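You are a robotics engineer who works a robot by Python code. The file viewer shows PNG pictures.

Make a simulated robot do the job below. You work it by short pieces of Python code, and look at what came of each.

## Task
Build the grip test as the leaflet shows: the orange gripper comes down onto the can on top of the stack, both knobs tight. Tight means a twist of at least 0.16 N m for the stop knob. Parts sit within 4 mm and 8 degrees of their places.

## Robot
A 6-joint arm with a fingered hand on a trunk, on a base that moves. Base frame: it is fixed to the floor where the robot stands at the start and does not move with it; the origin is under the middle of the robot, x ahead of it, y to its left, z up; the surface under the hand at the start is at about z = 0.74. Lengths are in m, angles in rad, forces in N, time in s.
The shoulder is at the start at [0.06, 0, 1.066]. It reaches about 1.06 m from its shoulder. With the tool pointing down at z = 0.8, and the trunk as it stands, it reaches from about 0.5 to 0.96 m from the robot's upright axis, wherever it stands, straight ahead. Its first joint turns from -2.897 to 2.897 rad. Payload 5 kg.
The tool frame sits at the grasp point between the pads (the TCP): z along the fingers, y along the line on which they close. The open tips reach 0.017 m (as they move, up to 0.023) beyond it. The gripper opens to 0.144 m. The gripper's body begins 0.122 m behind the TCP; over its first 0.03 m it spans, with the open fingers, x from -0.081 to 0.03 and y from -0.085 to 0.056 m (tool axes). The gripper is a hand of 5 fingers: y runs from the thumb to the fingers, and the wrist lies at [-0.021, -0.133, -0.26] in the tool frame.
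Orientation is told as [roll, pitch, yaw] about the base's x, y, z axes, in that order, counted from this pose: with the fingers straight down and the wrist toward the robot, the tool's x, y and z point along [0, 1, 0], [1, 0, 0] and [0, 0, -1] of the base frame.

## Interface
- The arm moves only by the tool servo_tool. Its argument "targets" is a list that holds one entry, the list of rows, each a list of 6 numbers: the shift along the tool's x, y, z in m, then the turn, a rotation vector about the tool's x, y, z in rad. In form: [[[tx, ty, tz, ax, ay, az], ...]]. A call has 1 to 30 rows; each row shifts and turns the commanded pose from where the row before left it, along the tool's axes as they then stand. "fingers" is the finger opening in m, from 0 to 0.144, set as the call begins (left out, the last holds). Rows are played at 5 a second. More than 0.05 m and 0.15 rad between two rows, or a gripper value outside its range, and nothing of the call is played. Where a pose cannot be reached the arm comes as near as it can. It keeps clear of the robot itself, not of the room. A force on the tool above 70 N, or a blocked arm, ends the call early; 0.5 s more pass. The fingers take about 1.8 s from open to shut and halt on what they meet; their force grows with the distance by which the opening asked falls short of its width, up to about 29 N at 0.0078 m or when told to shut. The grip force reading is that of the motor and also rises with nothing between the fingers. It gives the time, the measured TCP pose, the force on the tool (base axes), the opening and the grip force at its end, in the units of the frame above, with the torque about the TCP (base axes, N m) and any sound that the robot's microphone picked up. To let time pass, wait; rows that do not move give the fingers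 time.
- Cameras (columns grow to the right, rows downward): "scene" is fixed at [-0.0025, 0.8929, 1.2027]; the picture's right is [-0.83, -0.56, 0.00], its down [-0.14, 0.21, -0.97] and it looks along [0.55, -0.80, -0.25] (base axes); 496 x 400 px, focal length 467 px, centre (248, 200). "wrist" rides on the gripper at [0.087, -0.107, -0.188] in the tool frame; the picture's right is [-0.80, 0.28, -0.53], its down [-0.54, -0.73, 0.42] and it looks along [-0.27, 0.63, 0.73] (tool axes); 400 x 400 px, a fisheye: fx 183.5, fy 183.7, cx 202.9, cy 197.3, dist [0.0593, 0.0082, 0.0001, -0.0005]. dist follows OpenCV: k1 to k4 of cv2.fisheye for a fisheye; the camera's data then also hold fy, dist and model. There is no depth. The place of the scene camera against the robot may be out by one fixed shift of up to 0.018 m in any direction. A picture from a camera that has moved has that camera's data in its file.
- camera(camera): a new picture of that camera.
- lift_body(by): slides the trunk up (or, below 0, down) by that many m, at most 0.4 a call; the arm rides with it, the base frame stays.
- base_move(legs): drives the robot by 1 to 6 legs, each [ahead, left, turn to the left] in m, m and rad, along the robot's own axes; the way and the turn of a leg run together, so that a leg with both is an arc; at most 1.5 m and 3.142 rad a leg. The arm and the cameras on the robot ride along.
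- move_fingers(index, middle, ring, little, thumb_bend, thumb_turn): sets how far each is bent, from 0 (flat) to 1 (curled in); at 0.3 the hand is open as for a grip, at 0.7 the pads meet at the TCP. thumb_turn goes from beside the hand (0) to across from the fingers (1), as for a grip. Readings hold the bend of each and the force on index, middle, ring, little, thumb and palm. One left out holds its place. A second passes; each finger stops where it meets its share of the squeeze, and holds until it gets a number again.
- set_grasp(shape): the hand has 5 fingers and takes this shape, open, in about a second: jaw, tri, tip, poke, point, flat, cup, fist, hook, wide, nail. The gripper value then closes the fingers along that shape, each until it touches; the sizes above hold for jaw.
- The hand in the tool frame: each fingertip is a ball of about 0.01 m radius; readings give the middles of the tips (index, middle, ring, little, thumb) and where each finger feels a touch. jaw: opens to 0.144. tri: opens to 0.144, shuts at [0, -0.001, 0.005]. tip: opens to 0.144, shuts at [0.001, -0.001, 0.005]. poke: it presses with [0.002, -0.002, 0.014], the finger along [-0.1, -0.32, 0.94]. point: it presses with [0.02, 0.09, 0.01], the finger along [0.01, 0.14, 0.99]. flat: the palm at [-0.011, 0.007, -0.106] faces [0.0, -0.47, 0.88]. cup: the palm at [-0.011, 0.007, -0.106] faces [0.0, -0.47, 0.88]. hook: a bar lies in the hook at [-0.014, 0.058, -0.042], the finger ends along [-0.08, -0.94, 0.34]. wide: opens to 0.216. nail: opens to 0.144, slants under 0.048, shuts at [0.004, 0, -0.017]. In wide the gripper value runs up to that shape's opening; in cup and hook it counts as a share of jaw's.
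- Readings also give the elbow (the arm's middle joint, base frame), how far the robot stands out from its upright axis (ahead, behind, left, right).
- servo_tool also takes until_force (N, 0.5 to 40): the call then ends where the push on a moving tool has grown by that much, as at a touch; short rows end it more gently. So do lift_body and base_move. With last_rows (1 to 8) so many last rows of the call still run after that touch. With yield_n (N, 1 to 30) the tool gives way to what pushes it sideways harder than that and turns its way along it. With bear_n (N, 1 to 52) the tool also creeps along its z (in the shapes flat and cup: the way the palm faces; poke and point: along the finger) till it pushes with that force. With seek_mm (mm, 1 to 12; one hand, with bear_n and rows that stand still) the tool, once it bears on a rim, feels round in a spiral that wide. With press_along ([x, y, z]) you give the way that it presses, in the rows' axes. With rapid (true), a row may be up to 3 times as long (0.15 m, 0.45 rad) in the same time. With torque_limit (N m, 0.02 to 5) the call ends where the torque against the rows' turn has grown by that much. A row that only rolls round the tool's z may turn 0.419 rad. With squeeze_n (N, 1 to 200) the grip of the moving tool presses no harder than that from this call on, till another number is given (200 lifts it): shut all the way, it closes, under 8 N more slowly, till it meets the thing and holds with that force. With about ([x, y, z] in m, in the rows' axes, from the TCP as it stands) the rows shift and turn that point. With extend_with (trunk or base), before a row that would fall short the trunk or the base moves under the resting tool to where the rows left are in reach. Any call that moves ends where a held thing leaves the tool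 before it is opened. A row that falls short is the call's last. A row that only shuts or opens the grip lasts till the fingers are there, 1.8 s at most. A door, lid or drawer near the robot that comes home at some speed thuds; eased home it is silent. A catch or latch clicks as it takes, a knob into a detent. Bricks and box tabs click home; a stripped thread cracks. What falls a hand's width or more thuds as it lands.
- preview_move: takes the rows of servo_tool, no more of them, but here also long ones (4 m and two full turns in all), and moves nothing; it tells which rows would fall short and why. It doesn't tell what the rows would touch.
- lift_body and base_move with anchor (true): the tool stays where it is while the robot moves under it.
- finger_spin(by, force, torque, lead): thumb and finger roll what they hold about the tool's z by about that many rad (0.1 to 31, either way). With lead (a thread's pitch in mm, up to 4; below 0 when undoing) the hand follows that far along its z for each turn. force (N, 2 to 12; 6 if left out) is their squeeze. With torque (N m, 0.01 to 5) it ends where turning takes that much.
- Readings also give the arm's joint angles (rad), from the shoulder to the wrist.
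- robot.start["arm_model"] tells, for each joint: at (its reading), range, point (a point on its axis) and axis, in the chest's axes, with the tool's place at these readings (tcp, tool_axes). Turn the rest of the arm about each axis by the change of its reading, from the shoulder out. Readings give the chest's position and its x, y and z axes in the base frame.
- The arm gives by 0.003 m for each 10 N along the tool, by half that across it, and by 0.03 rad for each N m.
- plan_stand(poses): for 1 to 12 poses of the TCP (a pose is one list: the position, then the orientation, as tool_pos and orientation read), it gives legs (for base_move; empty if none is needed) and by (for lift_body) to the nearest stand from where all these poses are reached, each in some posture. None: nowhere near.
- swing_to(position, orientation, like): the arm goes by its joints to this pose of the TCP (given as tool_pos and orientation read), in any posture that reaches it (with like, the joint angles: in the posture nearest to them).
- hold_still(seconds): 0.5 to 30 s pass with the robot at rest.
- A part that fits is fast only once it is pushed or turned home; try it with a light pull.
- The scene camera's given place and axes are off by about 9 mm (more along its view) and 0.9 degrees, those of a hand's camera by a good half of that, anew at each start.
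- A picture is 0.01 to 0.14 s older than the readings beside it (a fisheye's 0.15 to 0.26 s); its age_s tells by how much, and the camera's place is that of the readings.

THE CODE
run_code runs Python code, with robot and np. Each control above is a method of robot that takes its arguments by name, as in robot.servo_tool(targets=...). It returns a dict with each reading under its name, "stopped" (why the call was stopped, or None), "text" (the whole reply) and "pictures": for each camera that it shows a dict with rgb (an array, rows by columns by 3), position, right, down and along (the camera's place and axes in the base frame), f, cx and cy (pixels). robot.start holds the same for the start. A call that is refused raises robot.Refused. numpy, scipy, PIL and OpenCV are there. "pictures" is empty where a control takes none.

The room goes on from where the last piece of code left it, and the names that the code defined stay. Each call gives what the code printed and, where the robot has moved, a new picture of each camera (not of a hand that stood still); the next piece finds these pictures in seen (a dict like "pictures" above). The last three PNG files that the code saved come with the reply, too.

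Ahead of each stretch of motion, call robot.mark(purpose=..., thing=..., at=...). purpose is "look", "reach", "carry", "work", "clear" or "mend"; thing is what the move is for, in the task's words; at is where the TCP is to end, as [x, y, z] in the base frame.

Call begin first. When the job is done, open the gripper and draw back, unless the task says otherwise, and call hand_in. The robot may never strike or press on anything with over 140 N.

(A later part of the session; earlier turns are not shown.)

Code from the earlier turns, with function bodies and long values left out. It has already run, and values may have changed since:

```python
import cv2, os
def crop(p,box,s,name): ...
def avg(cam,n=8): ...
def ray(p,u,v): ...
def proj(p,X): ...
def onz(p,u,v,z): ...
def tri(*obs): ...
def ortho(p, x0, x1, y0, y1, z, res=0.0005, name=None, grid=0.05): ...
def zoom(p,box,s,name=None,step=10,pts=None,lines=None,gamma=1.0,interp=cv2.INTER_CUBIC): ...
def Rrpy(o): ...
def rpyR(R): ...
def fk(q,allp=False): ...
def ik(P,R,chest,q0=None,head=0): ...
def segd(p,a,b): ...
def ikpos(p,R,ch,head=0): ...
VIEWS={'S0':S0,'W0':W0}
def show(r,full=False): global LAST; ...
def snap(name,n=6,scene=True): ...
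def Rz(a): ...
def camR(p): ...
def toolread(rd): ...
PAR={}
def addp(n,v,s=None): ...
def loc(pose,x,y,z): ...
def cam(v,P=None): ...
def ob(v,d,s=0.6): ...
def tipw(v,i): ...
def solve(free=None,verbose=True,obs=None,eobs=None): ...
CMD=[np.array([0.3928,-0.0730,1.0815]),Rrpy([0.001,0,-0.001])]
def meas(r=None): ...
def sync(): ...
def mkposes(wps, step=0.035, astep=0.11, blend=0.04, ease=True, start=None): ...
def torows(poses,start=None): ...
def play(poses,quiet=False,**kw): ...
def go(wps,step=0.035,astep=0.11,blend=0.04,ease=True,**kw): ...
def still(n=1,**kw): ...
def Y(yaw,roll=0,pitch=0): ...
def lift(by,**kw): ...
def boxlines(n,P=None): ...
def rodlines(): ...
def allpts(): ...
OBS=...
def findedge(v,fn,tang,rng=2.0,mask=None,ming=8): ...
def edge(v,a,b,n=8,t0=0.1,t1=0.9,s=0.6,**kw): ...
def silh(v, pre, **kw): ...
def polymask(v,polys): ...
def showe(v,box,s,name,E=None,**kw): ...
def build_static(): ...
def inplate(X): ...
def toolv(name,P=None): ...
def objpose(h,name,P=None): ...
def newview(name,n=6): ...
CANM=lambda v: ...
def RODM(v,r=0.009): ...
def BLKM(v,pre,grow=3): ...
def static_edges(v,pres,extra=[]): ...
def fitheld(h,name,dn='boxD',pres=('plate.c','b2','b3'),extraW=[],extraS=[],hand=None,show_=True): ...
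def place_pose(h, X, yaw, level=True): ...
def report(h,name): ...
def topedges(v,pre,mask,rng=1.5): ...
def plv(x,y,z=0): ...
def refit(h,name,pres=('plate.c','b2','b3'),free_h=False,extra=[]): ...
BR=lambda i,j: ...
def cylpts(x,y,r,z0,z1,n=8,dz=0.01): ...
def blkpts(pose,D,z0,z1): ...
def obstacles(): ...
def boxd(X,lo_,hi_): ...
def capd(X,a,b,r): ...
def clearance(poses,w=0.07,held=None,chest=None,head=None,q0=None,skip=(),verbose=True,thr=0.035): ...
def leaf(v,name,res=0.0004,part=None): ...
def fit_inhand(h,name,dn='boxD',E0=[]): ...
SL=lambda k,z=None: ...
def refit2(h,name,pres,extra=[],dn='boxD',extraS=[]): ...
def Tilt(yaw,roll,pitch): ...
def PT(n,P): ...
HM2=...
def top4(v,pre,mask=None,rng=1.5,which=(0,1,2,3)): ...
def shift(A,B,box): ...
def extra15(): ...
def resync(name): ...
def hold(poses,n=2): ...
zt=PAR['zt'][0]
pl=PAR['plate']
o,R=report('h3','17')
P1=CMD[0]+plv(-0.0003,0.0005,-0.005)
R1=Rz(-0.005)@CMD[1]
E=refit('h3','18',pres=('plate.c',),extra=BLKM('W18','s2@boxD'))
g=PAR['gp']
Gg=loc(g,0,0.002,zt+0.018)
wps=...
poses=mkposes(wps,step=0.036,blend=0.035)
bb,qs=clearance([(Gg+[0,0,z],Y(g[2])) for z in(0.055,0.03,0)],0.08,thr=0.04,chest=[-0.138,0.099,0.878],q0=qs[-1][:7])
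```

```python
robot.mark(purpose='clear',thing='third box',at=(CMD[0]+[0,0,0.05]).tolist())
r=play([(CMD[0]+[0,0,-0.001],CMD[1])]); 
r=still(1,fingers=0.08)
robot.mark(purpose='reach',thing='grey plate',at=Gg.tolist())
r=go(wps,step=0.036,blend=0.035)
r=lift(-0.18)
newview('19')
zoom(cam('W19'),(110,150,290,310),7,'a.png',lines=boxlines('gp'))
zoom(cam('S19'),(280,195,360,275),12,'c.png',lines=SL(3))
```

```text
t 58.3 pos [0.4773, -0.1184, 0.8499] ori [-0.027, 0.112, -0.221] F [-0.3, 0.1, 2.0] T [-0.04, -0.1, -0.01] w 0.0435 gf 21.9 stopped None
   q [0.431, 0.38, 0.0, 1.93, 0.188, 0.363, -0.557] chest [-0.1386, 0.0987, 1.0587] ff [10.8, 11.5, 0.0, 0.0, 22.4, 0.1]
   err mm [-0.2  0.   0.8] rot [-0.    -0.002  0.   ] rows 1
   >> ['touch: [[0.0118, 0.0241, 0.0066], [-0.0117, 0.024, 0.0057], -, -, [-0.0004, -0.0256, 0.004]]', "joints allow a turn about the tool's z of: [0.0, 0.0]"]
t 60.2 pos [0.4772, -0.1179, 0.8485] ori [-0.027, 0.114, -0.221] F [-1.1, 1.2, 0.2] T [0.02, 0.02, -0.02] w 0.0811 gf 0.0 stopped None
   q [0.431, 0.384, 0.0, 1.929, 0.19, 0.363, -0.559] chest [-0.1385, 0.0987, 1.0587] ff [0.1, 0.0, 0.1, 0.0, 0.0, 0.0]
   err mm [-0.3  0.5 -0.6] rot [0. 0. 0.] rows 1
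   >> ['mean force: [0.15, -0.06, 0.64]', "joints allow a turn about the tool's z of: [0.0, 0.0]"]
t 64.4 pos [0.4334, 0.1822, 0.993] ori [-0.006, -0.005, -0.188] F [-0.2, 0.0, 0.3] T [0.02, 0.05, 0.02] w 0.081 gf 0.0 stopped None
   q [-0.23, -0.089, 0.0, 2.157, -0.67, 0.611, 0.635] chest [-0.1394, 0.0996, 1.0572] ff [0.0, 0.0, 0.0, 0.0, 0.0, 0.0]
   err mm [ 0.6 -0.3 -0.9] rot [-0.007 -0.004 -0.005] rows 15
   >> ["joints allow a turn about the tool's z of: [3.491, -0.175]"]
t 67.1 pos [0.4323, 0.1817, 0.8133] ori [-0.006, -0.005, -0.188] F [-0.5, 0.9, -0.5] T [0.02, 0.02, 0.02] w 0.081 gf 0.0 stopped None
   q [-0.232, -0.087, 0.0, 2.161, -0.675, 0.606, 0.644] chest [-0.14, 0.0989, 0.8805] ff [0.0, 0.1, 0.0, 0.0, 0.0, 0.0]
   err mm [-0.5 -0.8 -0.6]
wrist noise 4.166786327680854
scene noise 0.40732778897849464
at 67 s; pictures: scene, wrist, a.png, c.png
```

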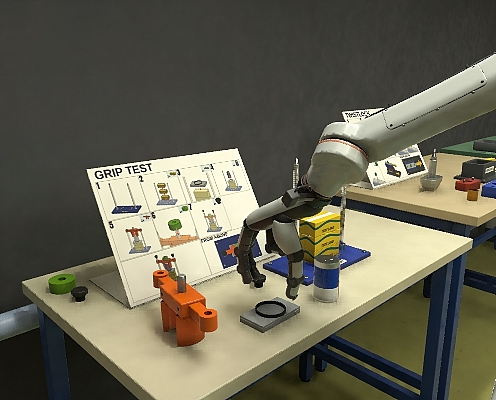

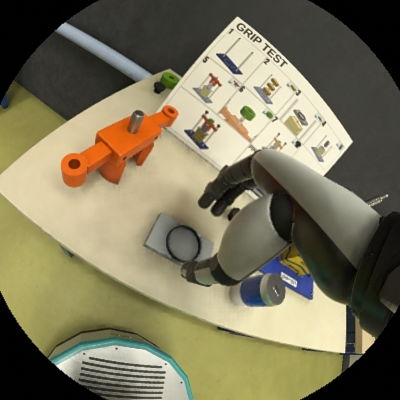

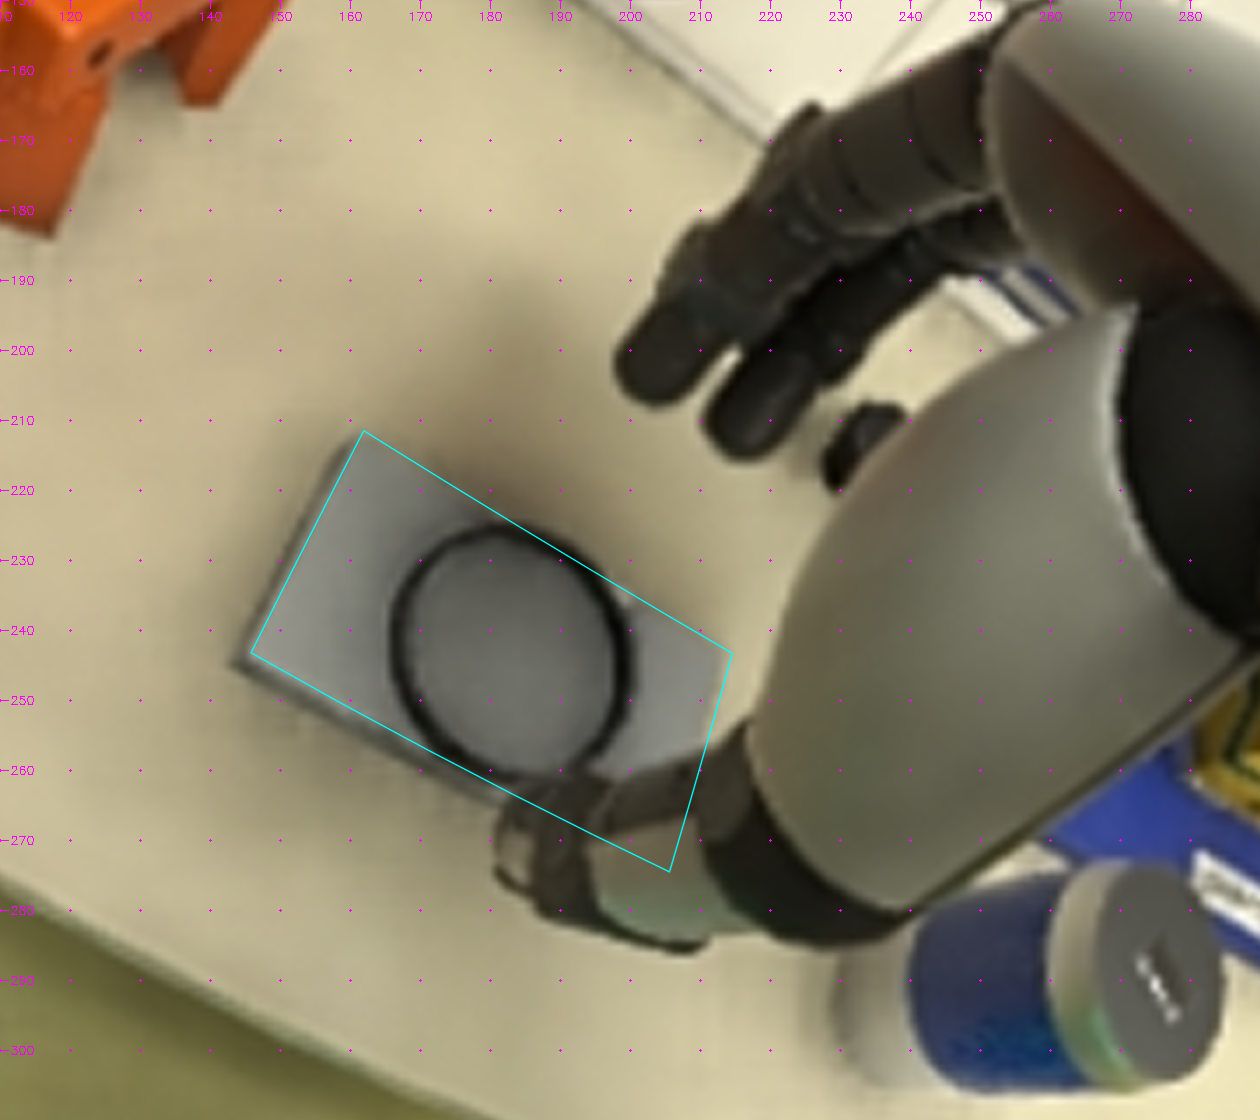

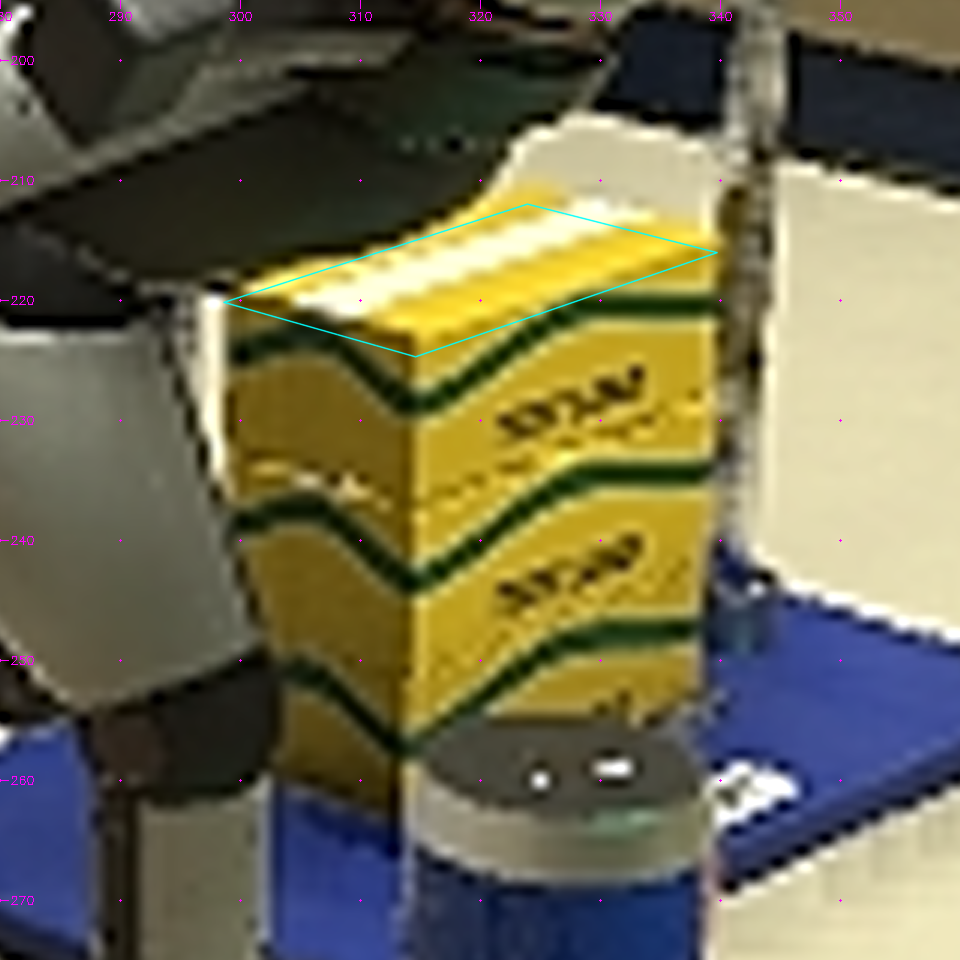

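```python
def circ(v,cf,n=24,rng=1.5,mask=None,side=0,s=0.5,amin=0.15,ming=8):
    # cf(P)->(centre,R,radius); side: +1 keep far arc, -1 near arc, 0 all
    c0,Rm,r0=cf(PAR); a=np.arange(n)*2*np.pi/n; d=np.c_[np.cos(a),np.sin(a),0*a]
    vd=Rm.T@(c0-cam(v)['position']); vd[2]=0; vd/=np.linalg.norm(vd)
    if side: d=d[(d@vd)*side>amin]
    def mk(d):
        def fn(P,c):
            c0,Rm,r0=cf(P); return c0+r0*d@Rm.T
        return fn
    k,uv,nr=findedge(v,mk(d),np.c_[-d[:,1],d[:,0],d[:,2]]@Rm.T,rng=rng,mask=mask,ming=ming)
    return [(v,mk(d[k]),uv,nr,s)] if len(k) else []
I3=np.eye(3)
addp('ring',[0.029,0.026,0.004],0.003)
RG=lambda io,top:(lambda P:(np.r_[P['gp'][:2],P['zt'][0]+P['gpD'][2]+top*P['ring'][2]],I3,P['ring'][io]))
addp('canR',0.024,0.003)
CT=lambda P:(np.r_[P['can'][:2],P['zt'][0]+P['can'][2]],I3,P['canR'][0])
ob('W19',{'gp.1.1.1':(162.3,211.5),'gp.-1.1.1':(146,243.3),'gp.1.-1.1':(214.3,243),'gp.-1.1.0':(142.5,245)})
for it in range(3):
    E=[]
    for v in('W3','W2','W19','W9','S0','W5'):
        m=polymask(v,[HM2]) if v[0]=='W' else None
        E+=circ(v,RG(0,1),side=1,mask=m,rng=1.2)+circ(v,RG(0,0),side=-1,mask=m,rng=1.2)+circ(v,RG(1,1),side=-1,mask=m,rng=1.2,amin=0.5)+circ(v,RG(1,0),side=1,mask=m,rng=1.2,amin=0.5)
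    for v in('W3','W2','W19','S0','W5','W6','W13','W17'):
        E+=circ(v,CT,side=1,mask=polymask(v,[HM2]) if v[0]=='W' else None,amin=-0.1)
    solve(free=['ring','gp','gpD','can','canR','vW19'],obs=[o for o in OBS if isinstance(o[1],str) and o[1][:2] in('gp','ca')],eobs=E,verbose=it==2)
showe('W3',(0,105,175,240),7,'a.png',E,step=0)
showe('S0',(230,245,345,340),10,'b.png',E,step=0,gamma=0.8)
showe('W19',(40,60,200,200),7,'c.png',E,pts=allpts())
```

```text
rms 0.5611692127398232 366
ring [0.0296 0.0273 0.0057] +- [0.0001 0.0002 0.0004]
gp [ 0.4324  0.1806 -0.1837] +- [0.0001 0.0001 0.0037]
gpD [0.0589 0.1079 0.0129] +- [0.0005 0.0005 0.0002]
can [0.3772 0.0475 0.0859] +- [0.0001 0.0001 0.0003]
canR [0.0251] +- [0.0001]
vW19 [ 0.0002 -0.0009  0.0007 -0.0012 -0.0006 -0.0003] +- [0.0004 0.0005 0.0006 0.0016 0.0014 0.0014]
  res W3 can [ 1.4 -0.5]
at 67 s; pictures: a.png, b.png, c.png
```

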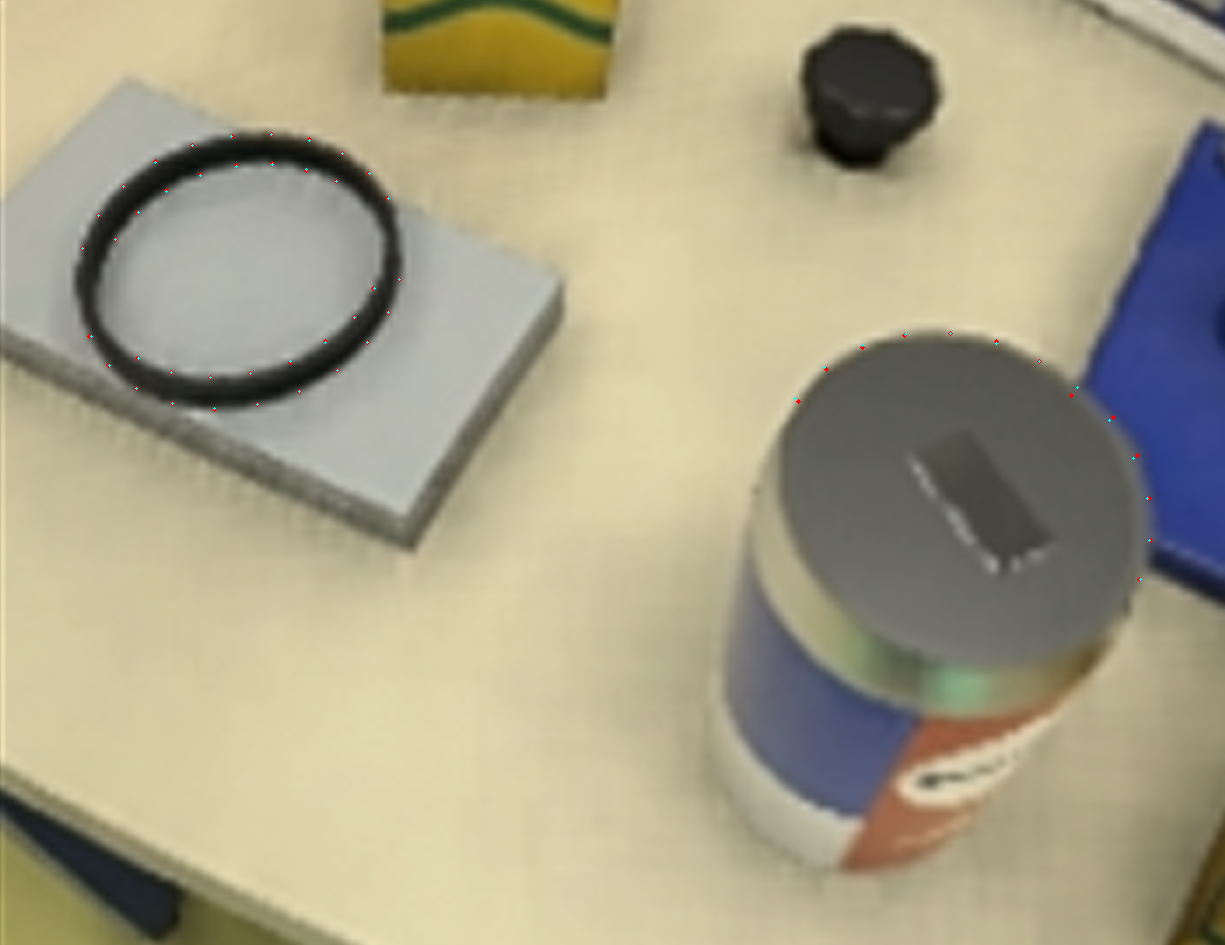

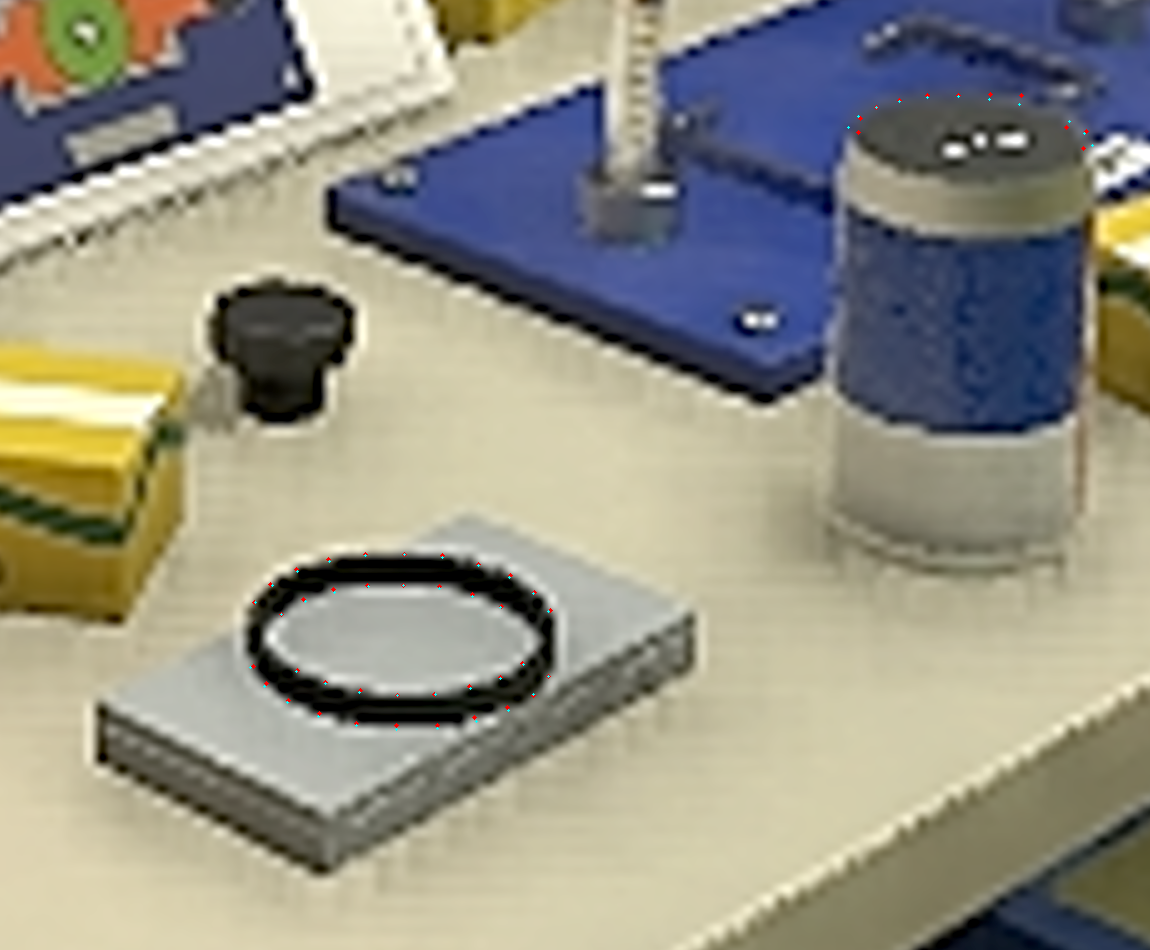

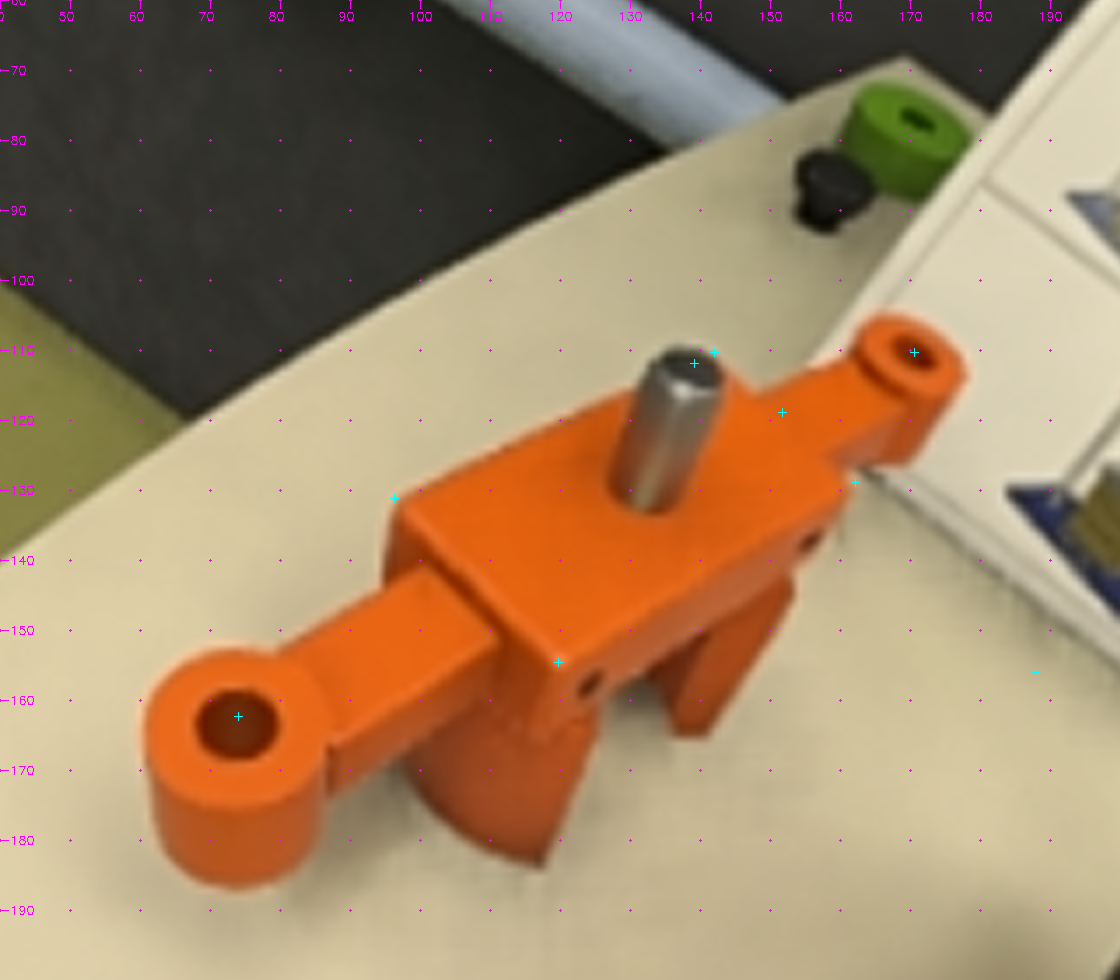

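```python
ob('W19',{'gr.h.1':(73.8,163.3),'gr.h.-1':(170.5,110.3),'gr.pin':(138.7,113.3),'gr.c.1.1':(96.2,131.8),'gr.c.-1.1':(119.7,155)})
resync('19'); g=PAR['gp']
Rg=Tilt(g[2],0,-0.015); Gg=loc(g,0.0,0.001,zt+0.0235)
r=play(mkposes([(Gg,Rg)],step=0.016))
r=play([(Gg+[0,0,-0.0025*i],Rg) for i in range(1,5)],until_force=2.5)
```

```text
t 68.3 pos [0.4322, 0.1818, 0.7648] ori [-0.005, -0.015, -0.187] F [-0.2, -0.6, 0.7] T [-0.01, 0.0, -0.01] w 0.081 gf 0.1 stopped None
   q [-0.234, -0.026, 0.0, 2.234, -0.815, 0.466, 0.874] chest [-0.14, 0.0989, 0.8804] ff [0.1, 0.0, 0.0, 0.0, 0.1, 0.0]
   err mm [-0.4  0.2  0.4] rot [-0.005  0.001 -0.003] rows 4
   >> ["joints allow a turn about the tool's z of: [3.491, 0.0]"]
t 69.7 pos [0.4328, 0.1819, 0.7582] ori [-0.006, -0.017, -0.189] F [-1.1, 0.2, -1.0] T [-0.01, -0.01, 0.02] w 0.0811 gf 0.1 stopped stopped in row 4: the force on the tool changed by as much as was asked; the commanded pose now lies on the row's line, as far along as the tool got
   q [-0.234, -0.016, 0.0, 2.239, -0.836, 0.452, 0.906] chest [-0.1399, 0.0989, 0.8804] ff [0.0, 0.0, 0.0, 0.0, 0.0, 0.1]
   err mm [0.2 0.3 3.8] rot [-0.006 -0.001 -0.005] rows 4
   >> ["joints allow a turn about the tool's z of: [3.491, 0.0]", "stopped in row 4: the force on the tool changed by as much as was asked; the commanded pose now lies on the row's line, as far along as the tool got"]
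at 70 s; pictures: scene, wrist
```

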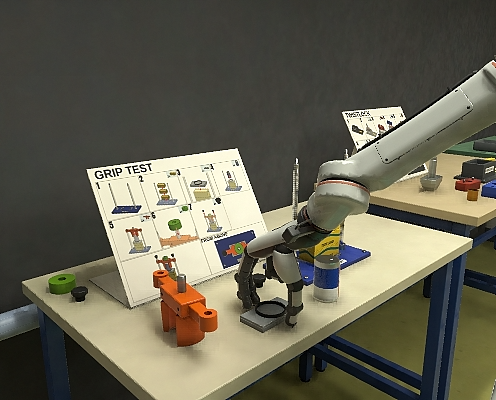

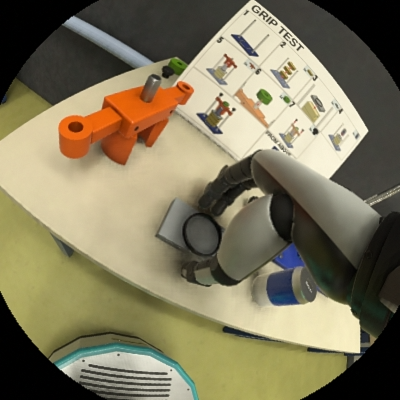

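```python
r=play([(CMD[0]+[0,0,-0.001],CMD[1])]*4,fingers=0.0,squeeze_n=18); print(r['fingertips'])
newview('20')
zoom(cam('W20'),(140,180,250,290),9,'a.png',lines=boxlines('gp'))
zoom(cam('S20'),(230,280,320,340),12,'b.png',lines=boxlines('gp'))
```

```text
t 71.0 pos [0.4326, 0.1831, 0.7585] ori [-0.001, -0.012, -0.188] F [-0.6, -0.9, 4.2] T [0.06, 0.23, 0.04] w 0.0549 gf 2.9 stopped None
   q [-0.234, -0.012, 0.0, 2.234, -0.822, 0.456, 0.89] chest [-0.1402, 0.0989, 0.8805] ff [1.2, 0.7, 0.0, 0.0, 6.1, 0.0]
   err mm [-0.2  1.2  1.3] rot [0.006 0.004 0.001] rows 4
   >> ['mean force: [-1.27, 0.21, 3.6]', 'touch: [[0.0121, 0.0241, 0.0062], [-0.0124, 0.0248, 0.0056], -, -, [0.0043, -0.0466, 0.0144]]', "joints allow a turn about the tool's z of: [3.491, 0.0]"]
[[0.0113, 0.0332, 0.0052], [-0.012, 0.0338, 0.0059], [-0.0353, -0.0101, -0.078], [-0.0512, -0.0111, -0.087], [-0.0002, -0.0462, 0.0046]]
wrist noise 6.847120527221775
scene noise 0.4071202956989247
at 71 s; pictures: scene, wrist, a.png, b.png
```

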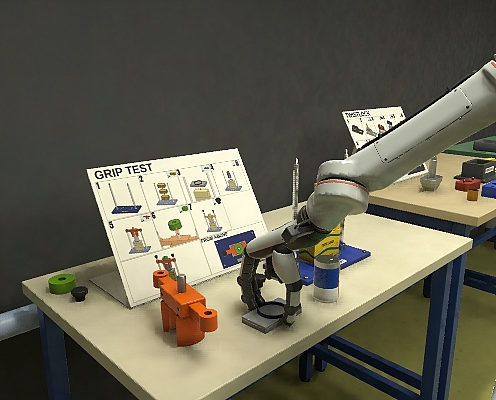

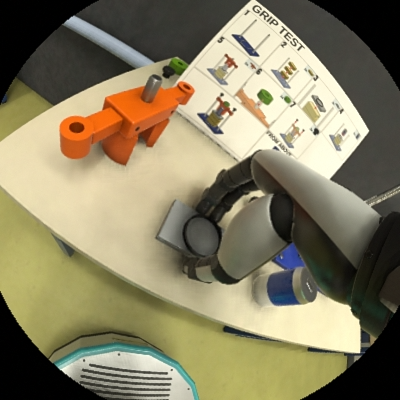

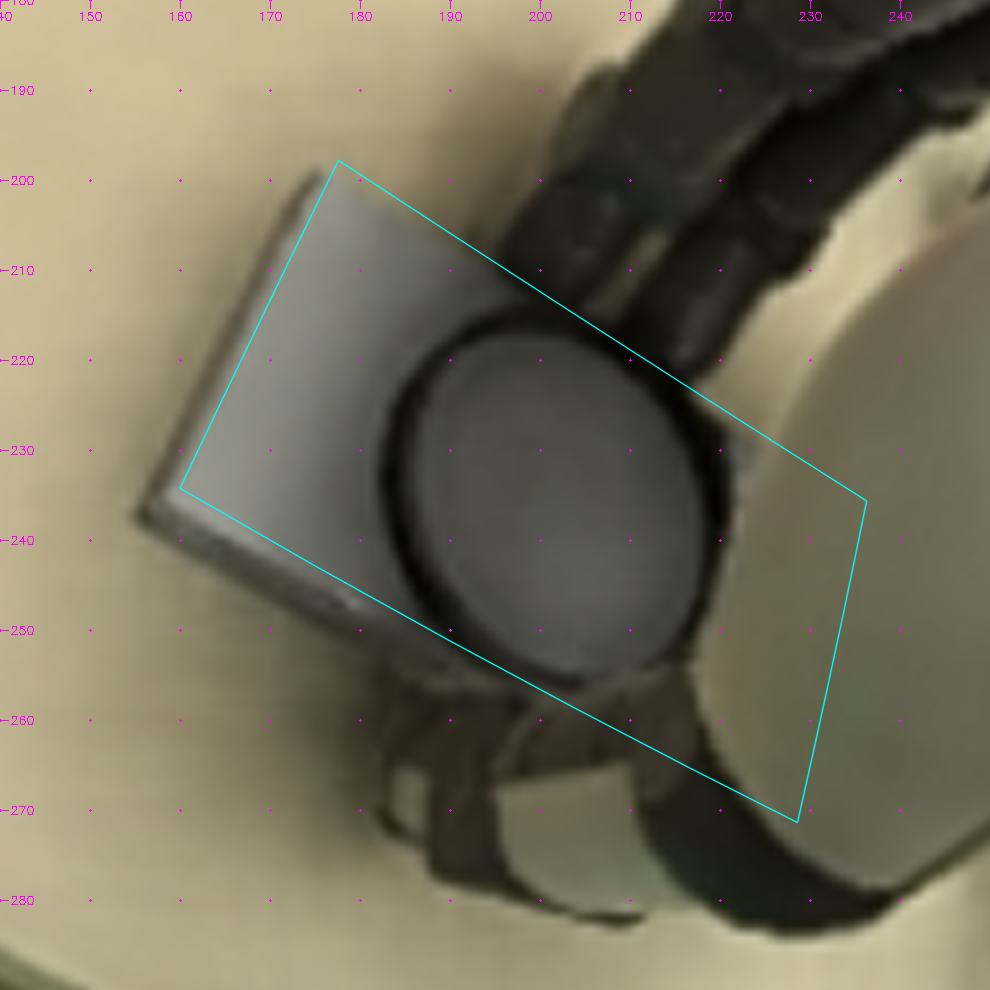

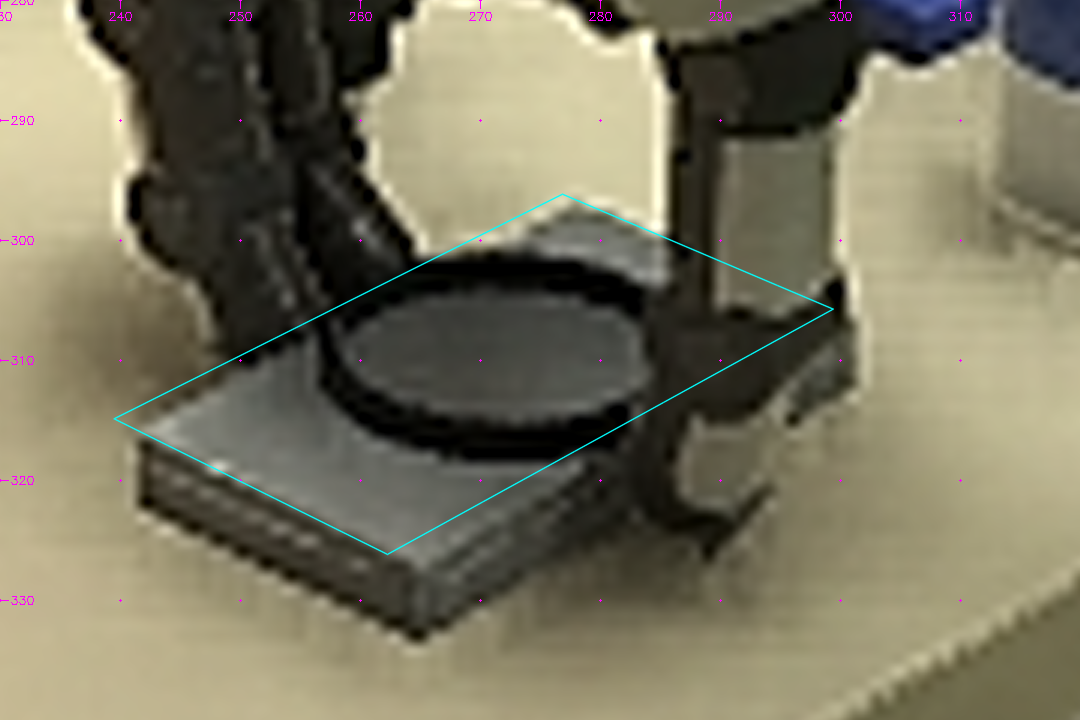

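```python
r=play([(CMD[0]+[0,0,0.0015],CMD[1])]*5,fingers=0.0); print(r['fingertips'])
```

```text
t 72.1 pos [0.4338, 0.1821, 0.7577] ori [-0.005, -0.016, -0.19] F [-0.4, -0.4, 0.0] T [-0.02, -0.01, -0.01] w 0.0496 gf 18.3 stopped None
   q [-0.232, -0.014, 0.0, 2.238, -0.836, 0.452, 0.906] chest [-0.1399, 0.0989, 0.8804] ff [10.0, 8.5, 0.0, 0.0, 18.9, 0.0]
   err mm [ 1.   0.2 -1. ] rot [ 0.001  0.001 -0.001] rows 5
   >> ['mean force: [0.22, 0.02, -0.85]', 'touch: [[0.0138, 0.0252, 0.0059], [-0.0122, 0.0246, 0.0067], -, -, [-0.0006, -0.0347, 0.0049]]', "joints allow a turn about the tool's z of: [3.491, 0.0]"]
[[0.0132, 0.0322, 0.0052], [-0.0119, 0.0334, 0.0059], [-0.0351, -0.0087, -0.0893], [-0.0519, -0.0084, -0.0983], [-0.0001, -0.0438, 0.0045]]
at 72 s; pictures: scene, wrist
```

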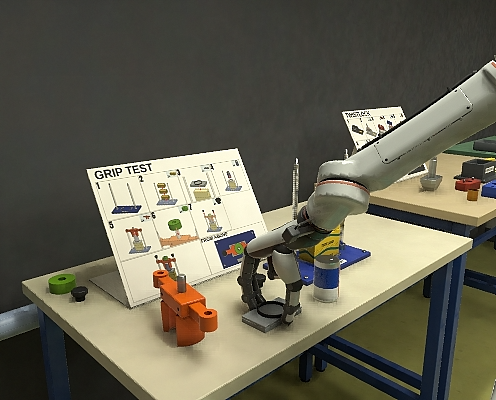

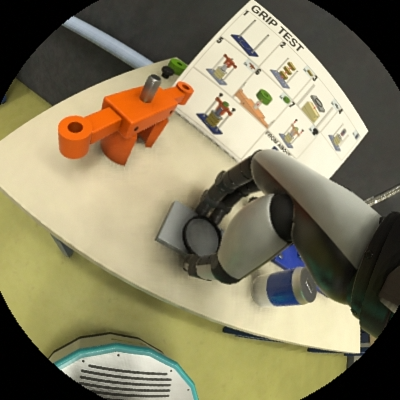

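```python
pl=PAR['plate']
robot.mark(purpose='carry',thing='grey plate',at=loc(pl,0.005,0.001,0.873).tolist())
r=play(hold(mkposes([(CMD[0]+[0,0,0.06],CMD[1])],step=0.016),2)); print(r['fingertips'])
newview('21')
addp('h4',[-0.001,-0.005,0.0167,0.015,0,0],np.r_[0.003,0.0007,0.002,0.04,0.04,0.03])
def HRG(h,name,io,top):
    def cf(P):
        o,R=objpose(h,name,P); return o+R@[0,0,P['gpD'][2]+top*P['ring'][2]],R,P['ring'][io]
    return cf
HM3=[(250,145),(400,145),(400,400),(300,300),(205,292),(180,278),(180,251),(213,249),(219,232),(224,222),(216,223),(194,209),(200,185),(222,162)]
def gp_edges(h,name,rng=1.5,scene=True):
    W='W'+name;S='S'+name;pre='%s@%s@gpD'%(h,name); m=polymask(W,[HM3]); N=lambda i,j,k:'%s.%d.%d.%d'%(pre,i,j,k)
    E=circ(W,HRG(h,name,1,1),n=36,side=-1,mask=m,rng=rng,amin=0.3)+circ(W,HRG(h,name,1,0),n=36,side=1,mask=m,rng=rng,amin=0.3)+circ(W,HRG(h,name,0,0),n=36,side=-1,mask=m,rng=rng,amin=0.3)
    for a,b_ in(((1,1,1),(-1,1,1)),((1,1,1),(1,-1,1)),((-1,1,1),(-1,-1,1))): E+=edge(W,N(*a),N(*b_),n=14,t0=0.05,t1=0.95 if a[1]==b_[1] else 0.3,mask=m,rng=min(rng,1.2),s=0.5,ming=4)
    if scene:
        Pt,Rt=toolv(name)
        fm=[cv2.convexHull(proj(cam(S),np.array([Pt+Rt@(np.array(VIEWS[W]['rd']['fingertips'][i])+[a,b_,c_]) for a in(-.014,.014) for b_ in(-.014,.014) for c_ in(-0.06,.013)])).round().astype(np.int32))[:,0] for i in(0,1,4)]
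        mS=polymask(S,fm+RODM(S,0.007))
        for a,b_ in(((1,1,0),(-1,1,0)),((-1,1,0),(-1,-1,0)),((1,1,1),(-1,1,1))): E+=edge(S,N(*a),N(*b_),n=10,mask=mS,rng=rng,s=0.6)
        E+=circ(S,HRG(h,name,0,0),side=-1,mask=mS,rng=rng)
    return E
for it in range(3):
    E21=gp_edges('h4','21'); solve(free=['h4'],obs=[],eobs=E21,verbose=it==2)
showe('W21',(140,180,250,290),9,'a.png',E21,step=0,lines=boxlines('h4@21@gpD'))
showe('S21',(230,255,320,315),12,'b.png',E21,step=0,lines=boxlines('h4@21@gpD'))
```

```text
t 73.6 pos [0.4333, 0.1812, 0.8186] ori [-0.005, -0.016, -0.19] F [-0.3, -0.4, -1.4] T [-0.02, -0.02, 0.01] w 0.0498 gf 17.7 stopped None
   q [-0.232, -0.103, 0.0, 2.164, -0.682, 0.606, 0.648] chest [-0.14, 0.0989, 0.8804] ff [9.8, 9.0, 0.0, 0.0, 18.8, 0.1]
   err mm [ 0.5 -0.7 -0.1] rot [ 0.001  0.001 -0.001] rows 7
   >> ['mean force: [-0.46, -0.58, -0.59]', 'touch: [[0.0128, 0.0243, 0.0059], [-0.0123, 0.0257, 0.0058], -, -, [-0.0009, -0.035, 0.0038]]', "joints allow a turn about the tool's z of: [3.491, -0.175]"]
[[0.0132, 0.0322, 0.0052], [-0.0119, 0.0334, 0.0059], [-0.0362, -0.006, -0.0933], [-0.053, -0.0073, -0.1003], [-0.0011, -0.0424, 0.0046]]
wrist noise 6.2307088285689165
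scene noise 0.4074302755376344
rms 0.5746761613642395 96
h4 [-0.001  -0.0057  0.0152  0.0152  0.0266 -0.0413] +- [0.0002 0.0004 0.0005 0.0071 0.0102 0.0078]
at 74 s; pictures: scene, wrist, a.png, b.png
```

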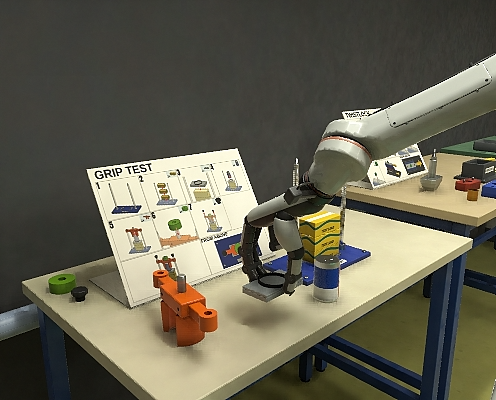

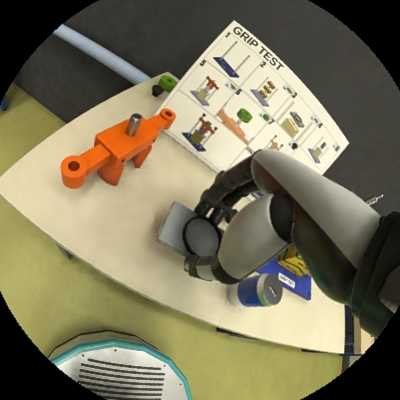

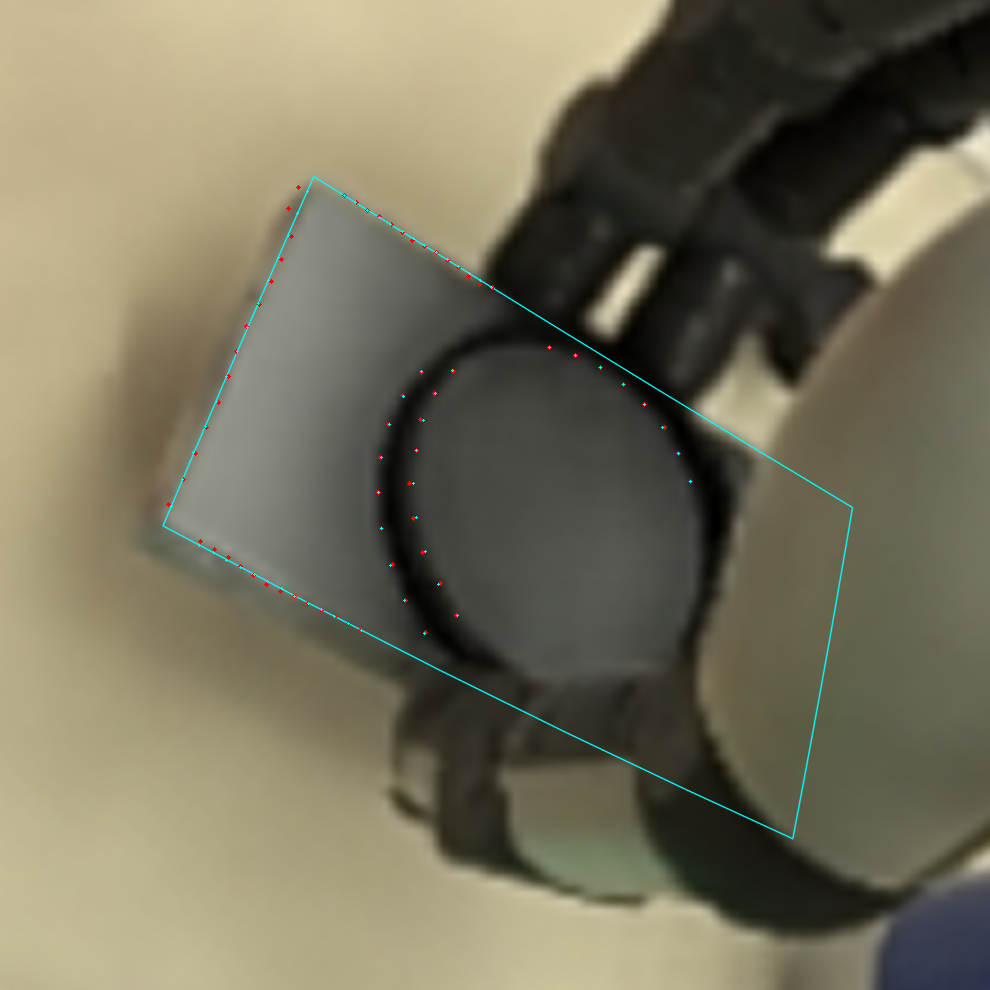

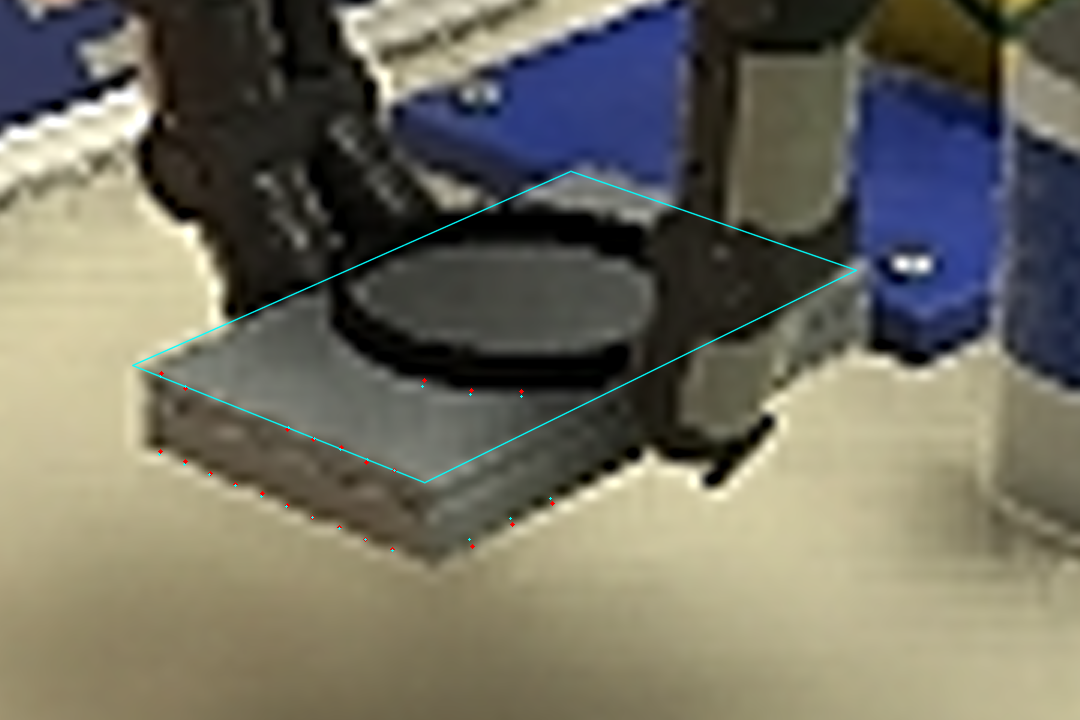

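```python
resync('21'); STACKTOP=0.8595; GONE=['b2','b3','gp']
Ph,Rh=place_pose('h4',loc(pl,-0.0005,0.0003,STACKTOP+0.014),pl[2]); print(Ph,rpyR(Rh))
wps=[(loc(pl,-0.112,0.25,0.895),Rh),(loc(pl,-0.11,0.01,0.91),Rh),(Ph+plv(-0.012,0.003,0.012),Rh),(Ph,Rh)]
poses=mkposes(wps,step=0.032,blend=0.03); print(len(poses))
bb,qs=clearance(poses,0.06,held=[([-0.056,-0.036,-0.005],[0.054,0.025,0.016])],thr=0.03)
```

```text
[ 0.48047699 -0.11970133  0.88880663] [-0.02628517 -0.01578276 -0.25738653]
17
clear: [((0.01, 16), ('rodR', 'palm')), ((0.012, 16), ('stack', 'held')), ((0.012, 16), ('stack', 'tips'))]
q min [-0.23 -0.29  0.    1.8  -0.68  0.66 -0.52  0.  ] max [ 0.465  0.073  0.     2.144 -0.023  0.819  0.621  0.   ] max dq [0.08 0.08 0.   0.07 0.08 0.08 0.13 0.  ]
at 74 s; pictures: none, as the robot has not moved
```

```python
r=play(hold(poses,3))
newview('22')
addp('s3',np.r_[PAR['plate'][:2],STACKTOP-0.0346,0,0,PAR['plate'][2]],np.r_[0.002,0.002,0.001,0.002,0.002,0.02])
def fit22(name):
    W='W'+name;S='S'+name
    for it in range(3):
        E=gp_edges('h4',name)+static_edges(W,('plate.c',),BLKM(W,'h4@%s@gpD'%name)+BLKM(W,'s3@boxD')+BLKM(W,'s2@boxD'))
        solve(free=['h4','v'+W],obs=[],eobs=E+E21,verbose=it==2)
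    return E
E=fit22('22'); report('h4','22')
showe('W22',(120,170,250,300),8,'a.png',E,step=0,lines=boxlines('h4@22@gpD')+boxlines('s3@boxD'))
showe('S22',(280,180,360,245),13,'b.png',E,step=0,lines=boxlines('s3@boxD'))
```

```text
t 78.1 pos [0.4809, -0.1219, 0.8873] ori [-0.02, -0.015, -0.255] F [-0.1, -0.1, -0.5] T [0.02, -0.03, -0.01] w 0.0499 gf 18.0 stopped None
   q [0.443, 0.075, 0.0, 1.796, -0.016, 0.724, -0.489] chest [-0.1391, 0.0989, 0.8808] ff [10.0, 8.5, 0.0, 0.0, 18.5, 0.0]
   err mm [ 0.4 -2.2 -1.5] rot [ 0.006 -0.001  0.002] rows 20
   >> ['mean force: [-0.17, -0.18, -1.1]', 'touch: [[0.0129, 0.0255, 0.0057], [-0.0115, 0.0252, 0.0059], -, -, [0.0, -0.0347, 0.004]]', "joints allow a turn about the tool's z of: [2.443, -1.745]"]
wrist noise 4.356708070071913
scene noise 0.40855090725806453
rms 0.6557392162109642 215
h4 [-0.0009 -0.0057  0.0153  0.0148  0.0228 -0.0338] +- [0.0002 0.0003 0.0004 0.0054 0.0078 0.0057]
vW22 [ 0.0003  0.0001 -0.0029 -0.0007  0.0003 -0.0001] +- [0.0005 0.0005 0.0005 0.0013 0.0013 0.0014]
held at [  0.6  -1.5 128.4] rpy rel plate [ 0.004  0.002 -0.006]
at 78 s; pictures: scene, wrist, a.png, b.png
```

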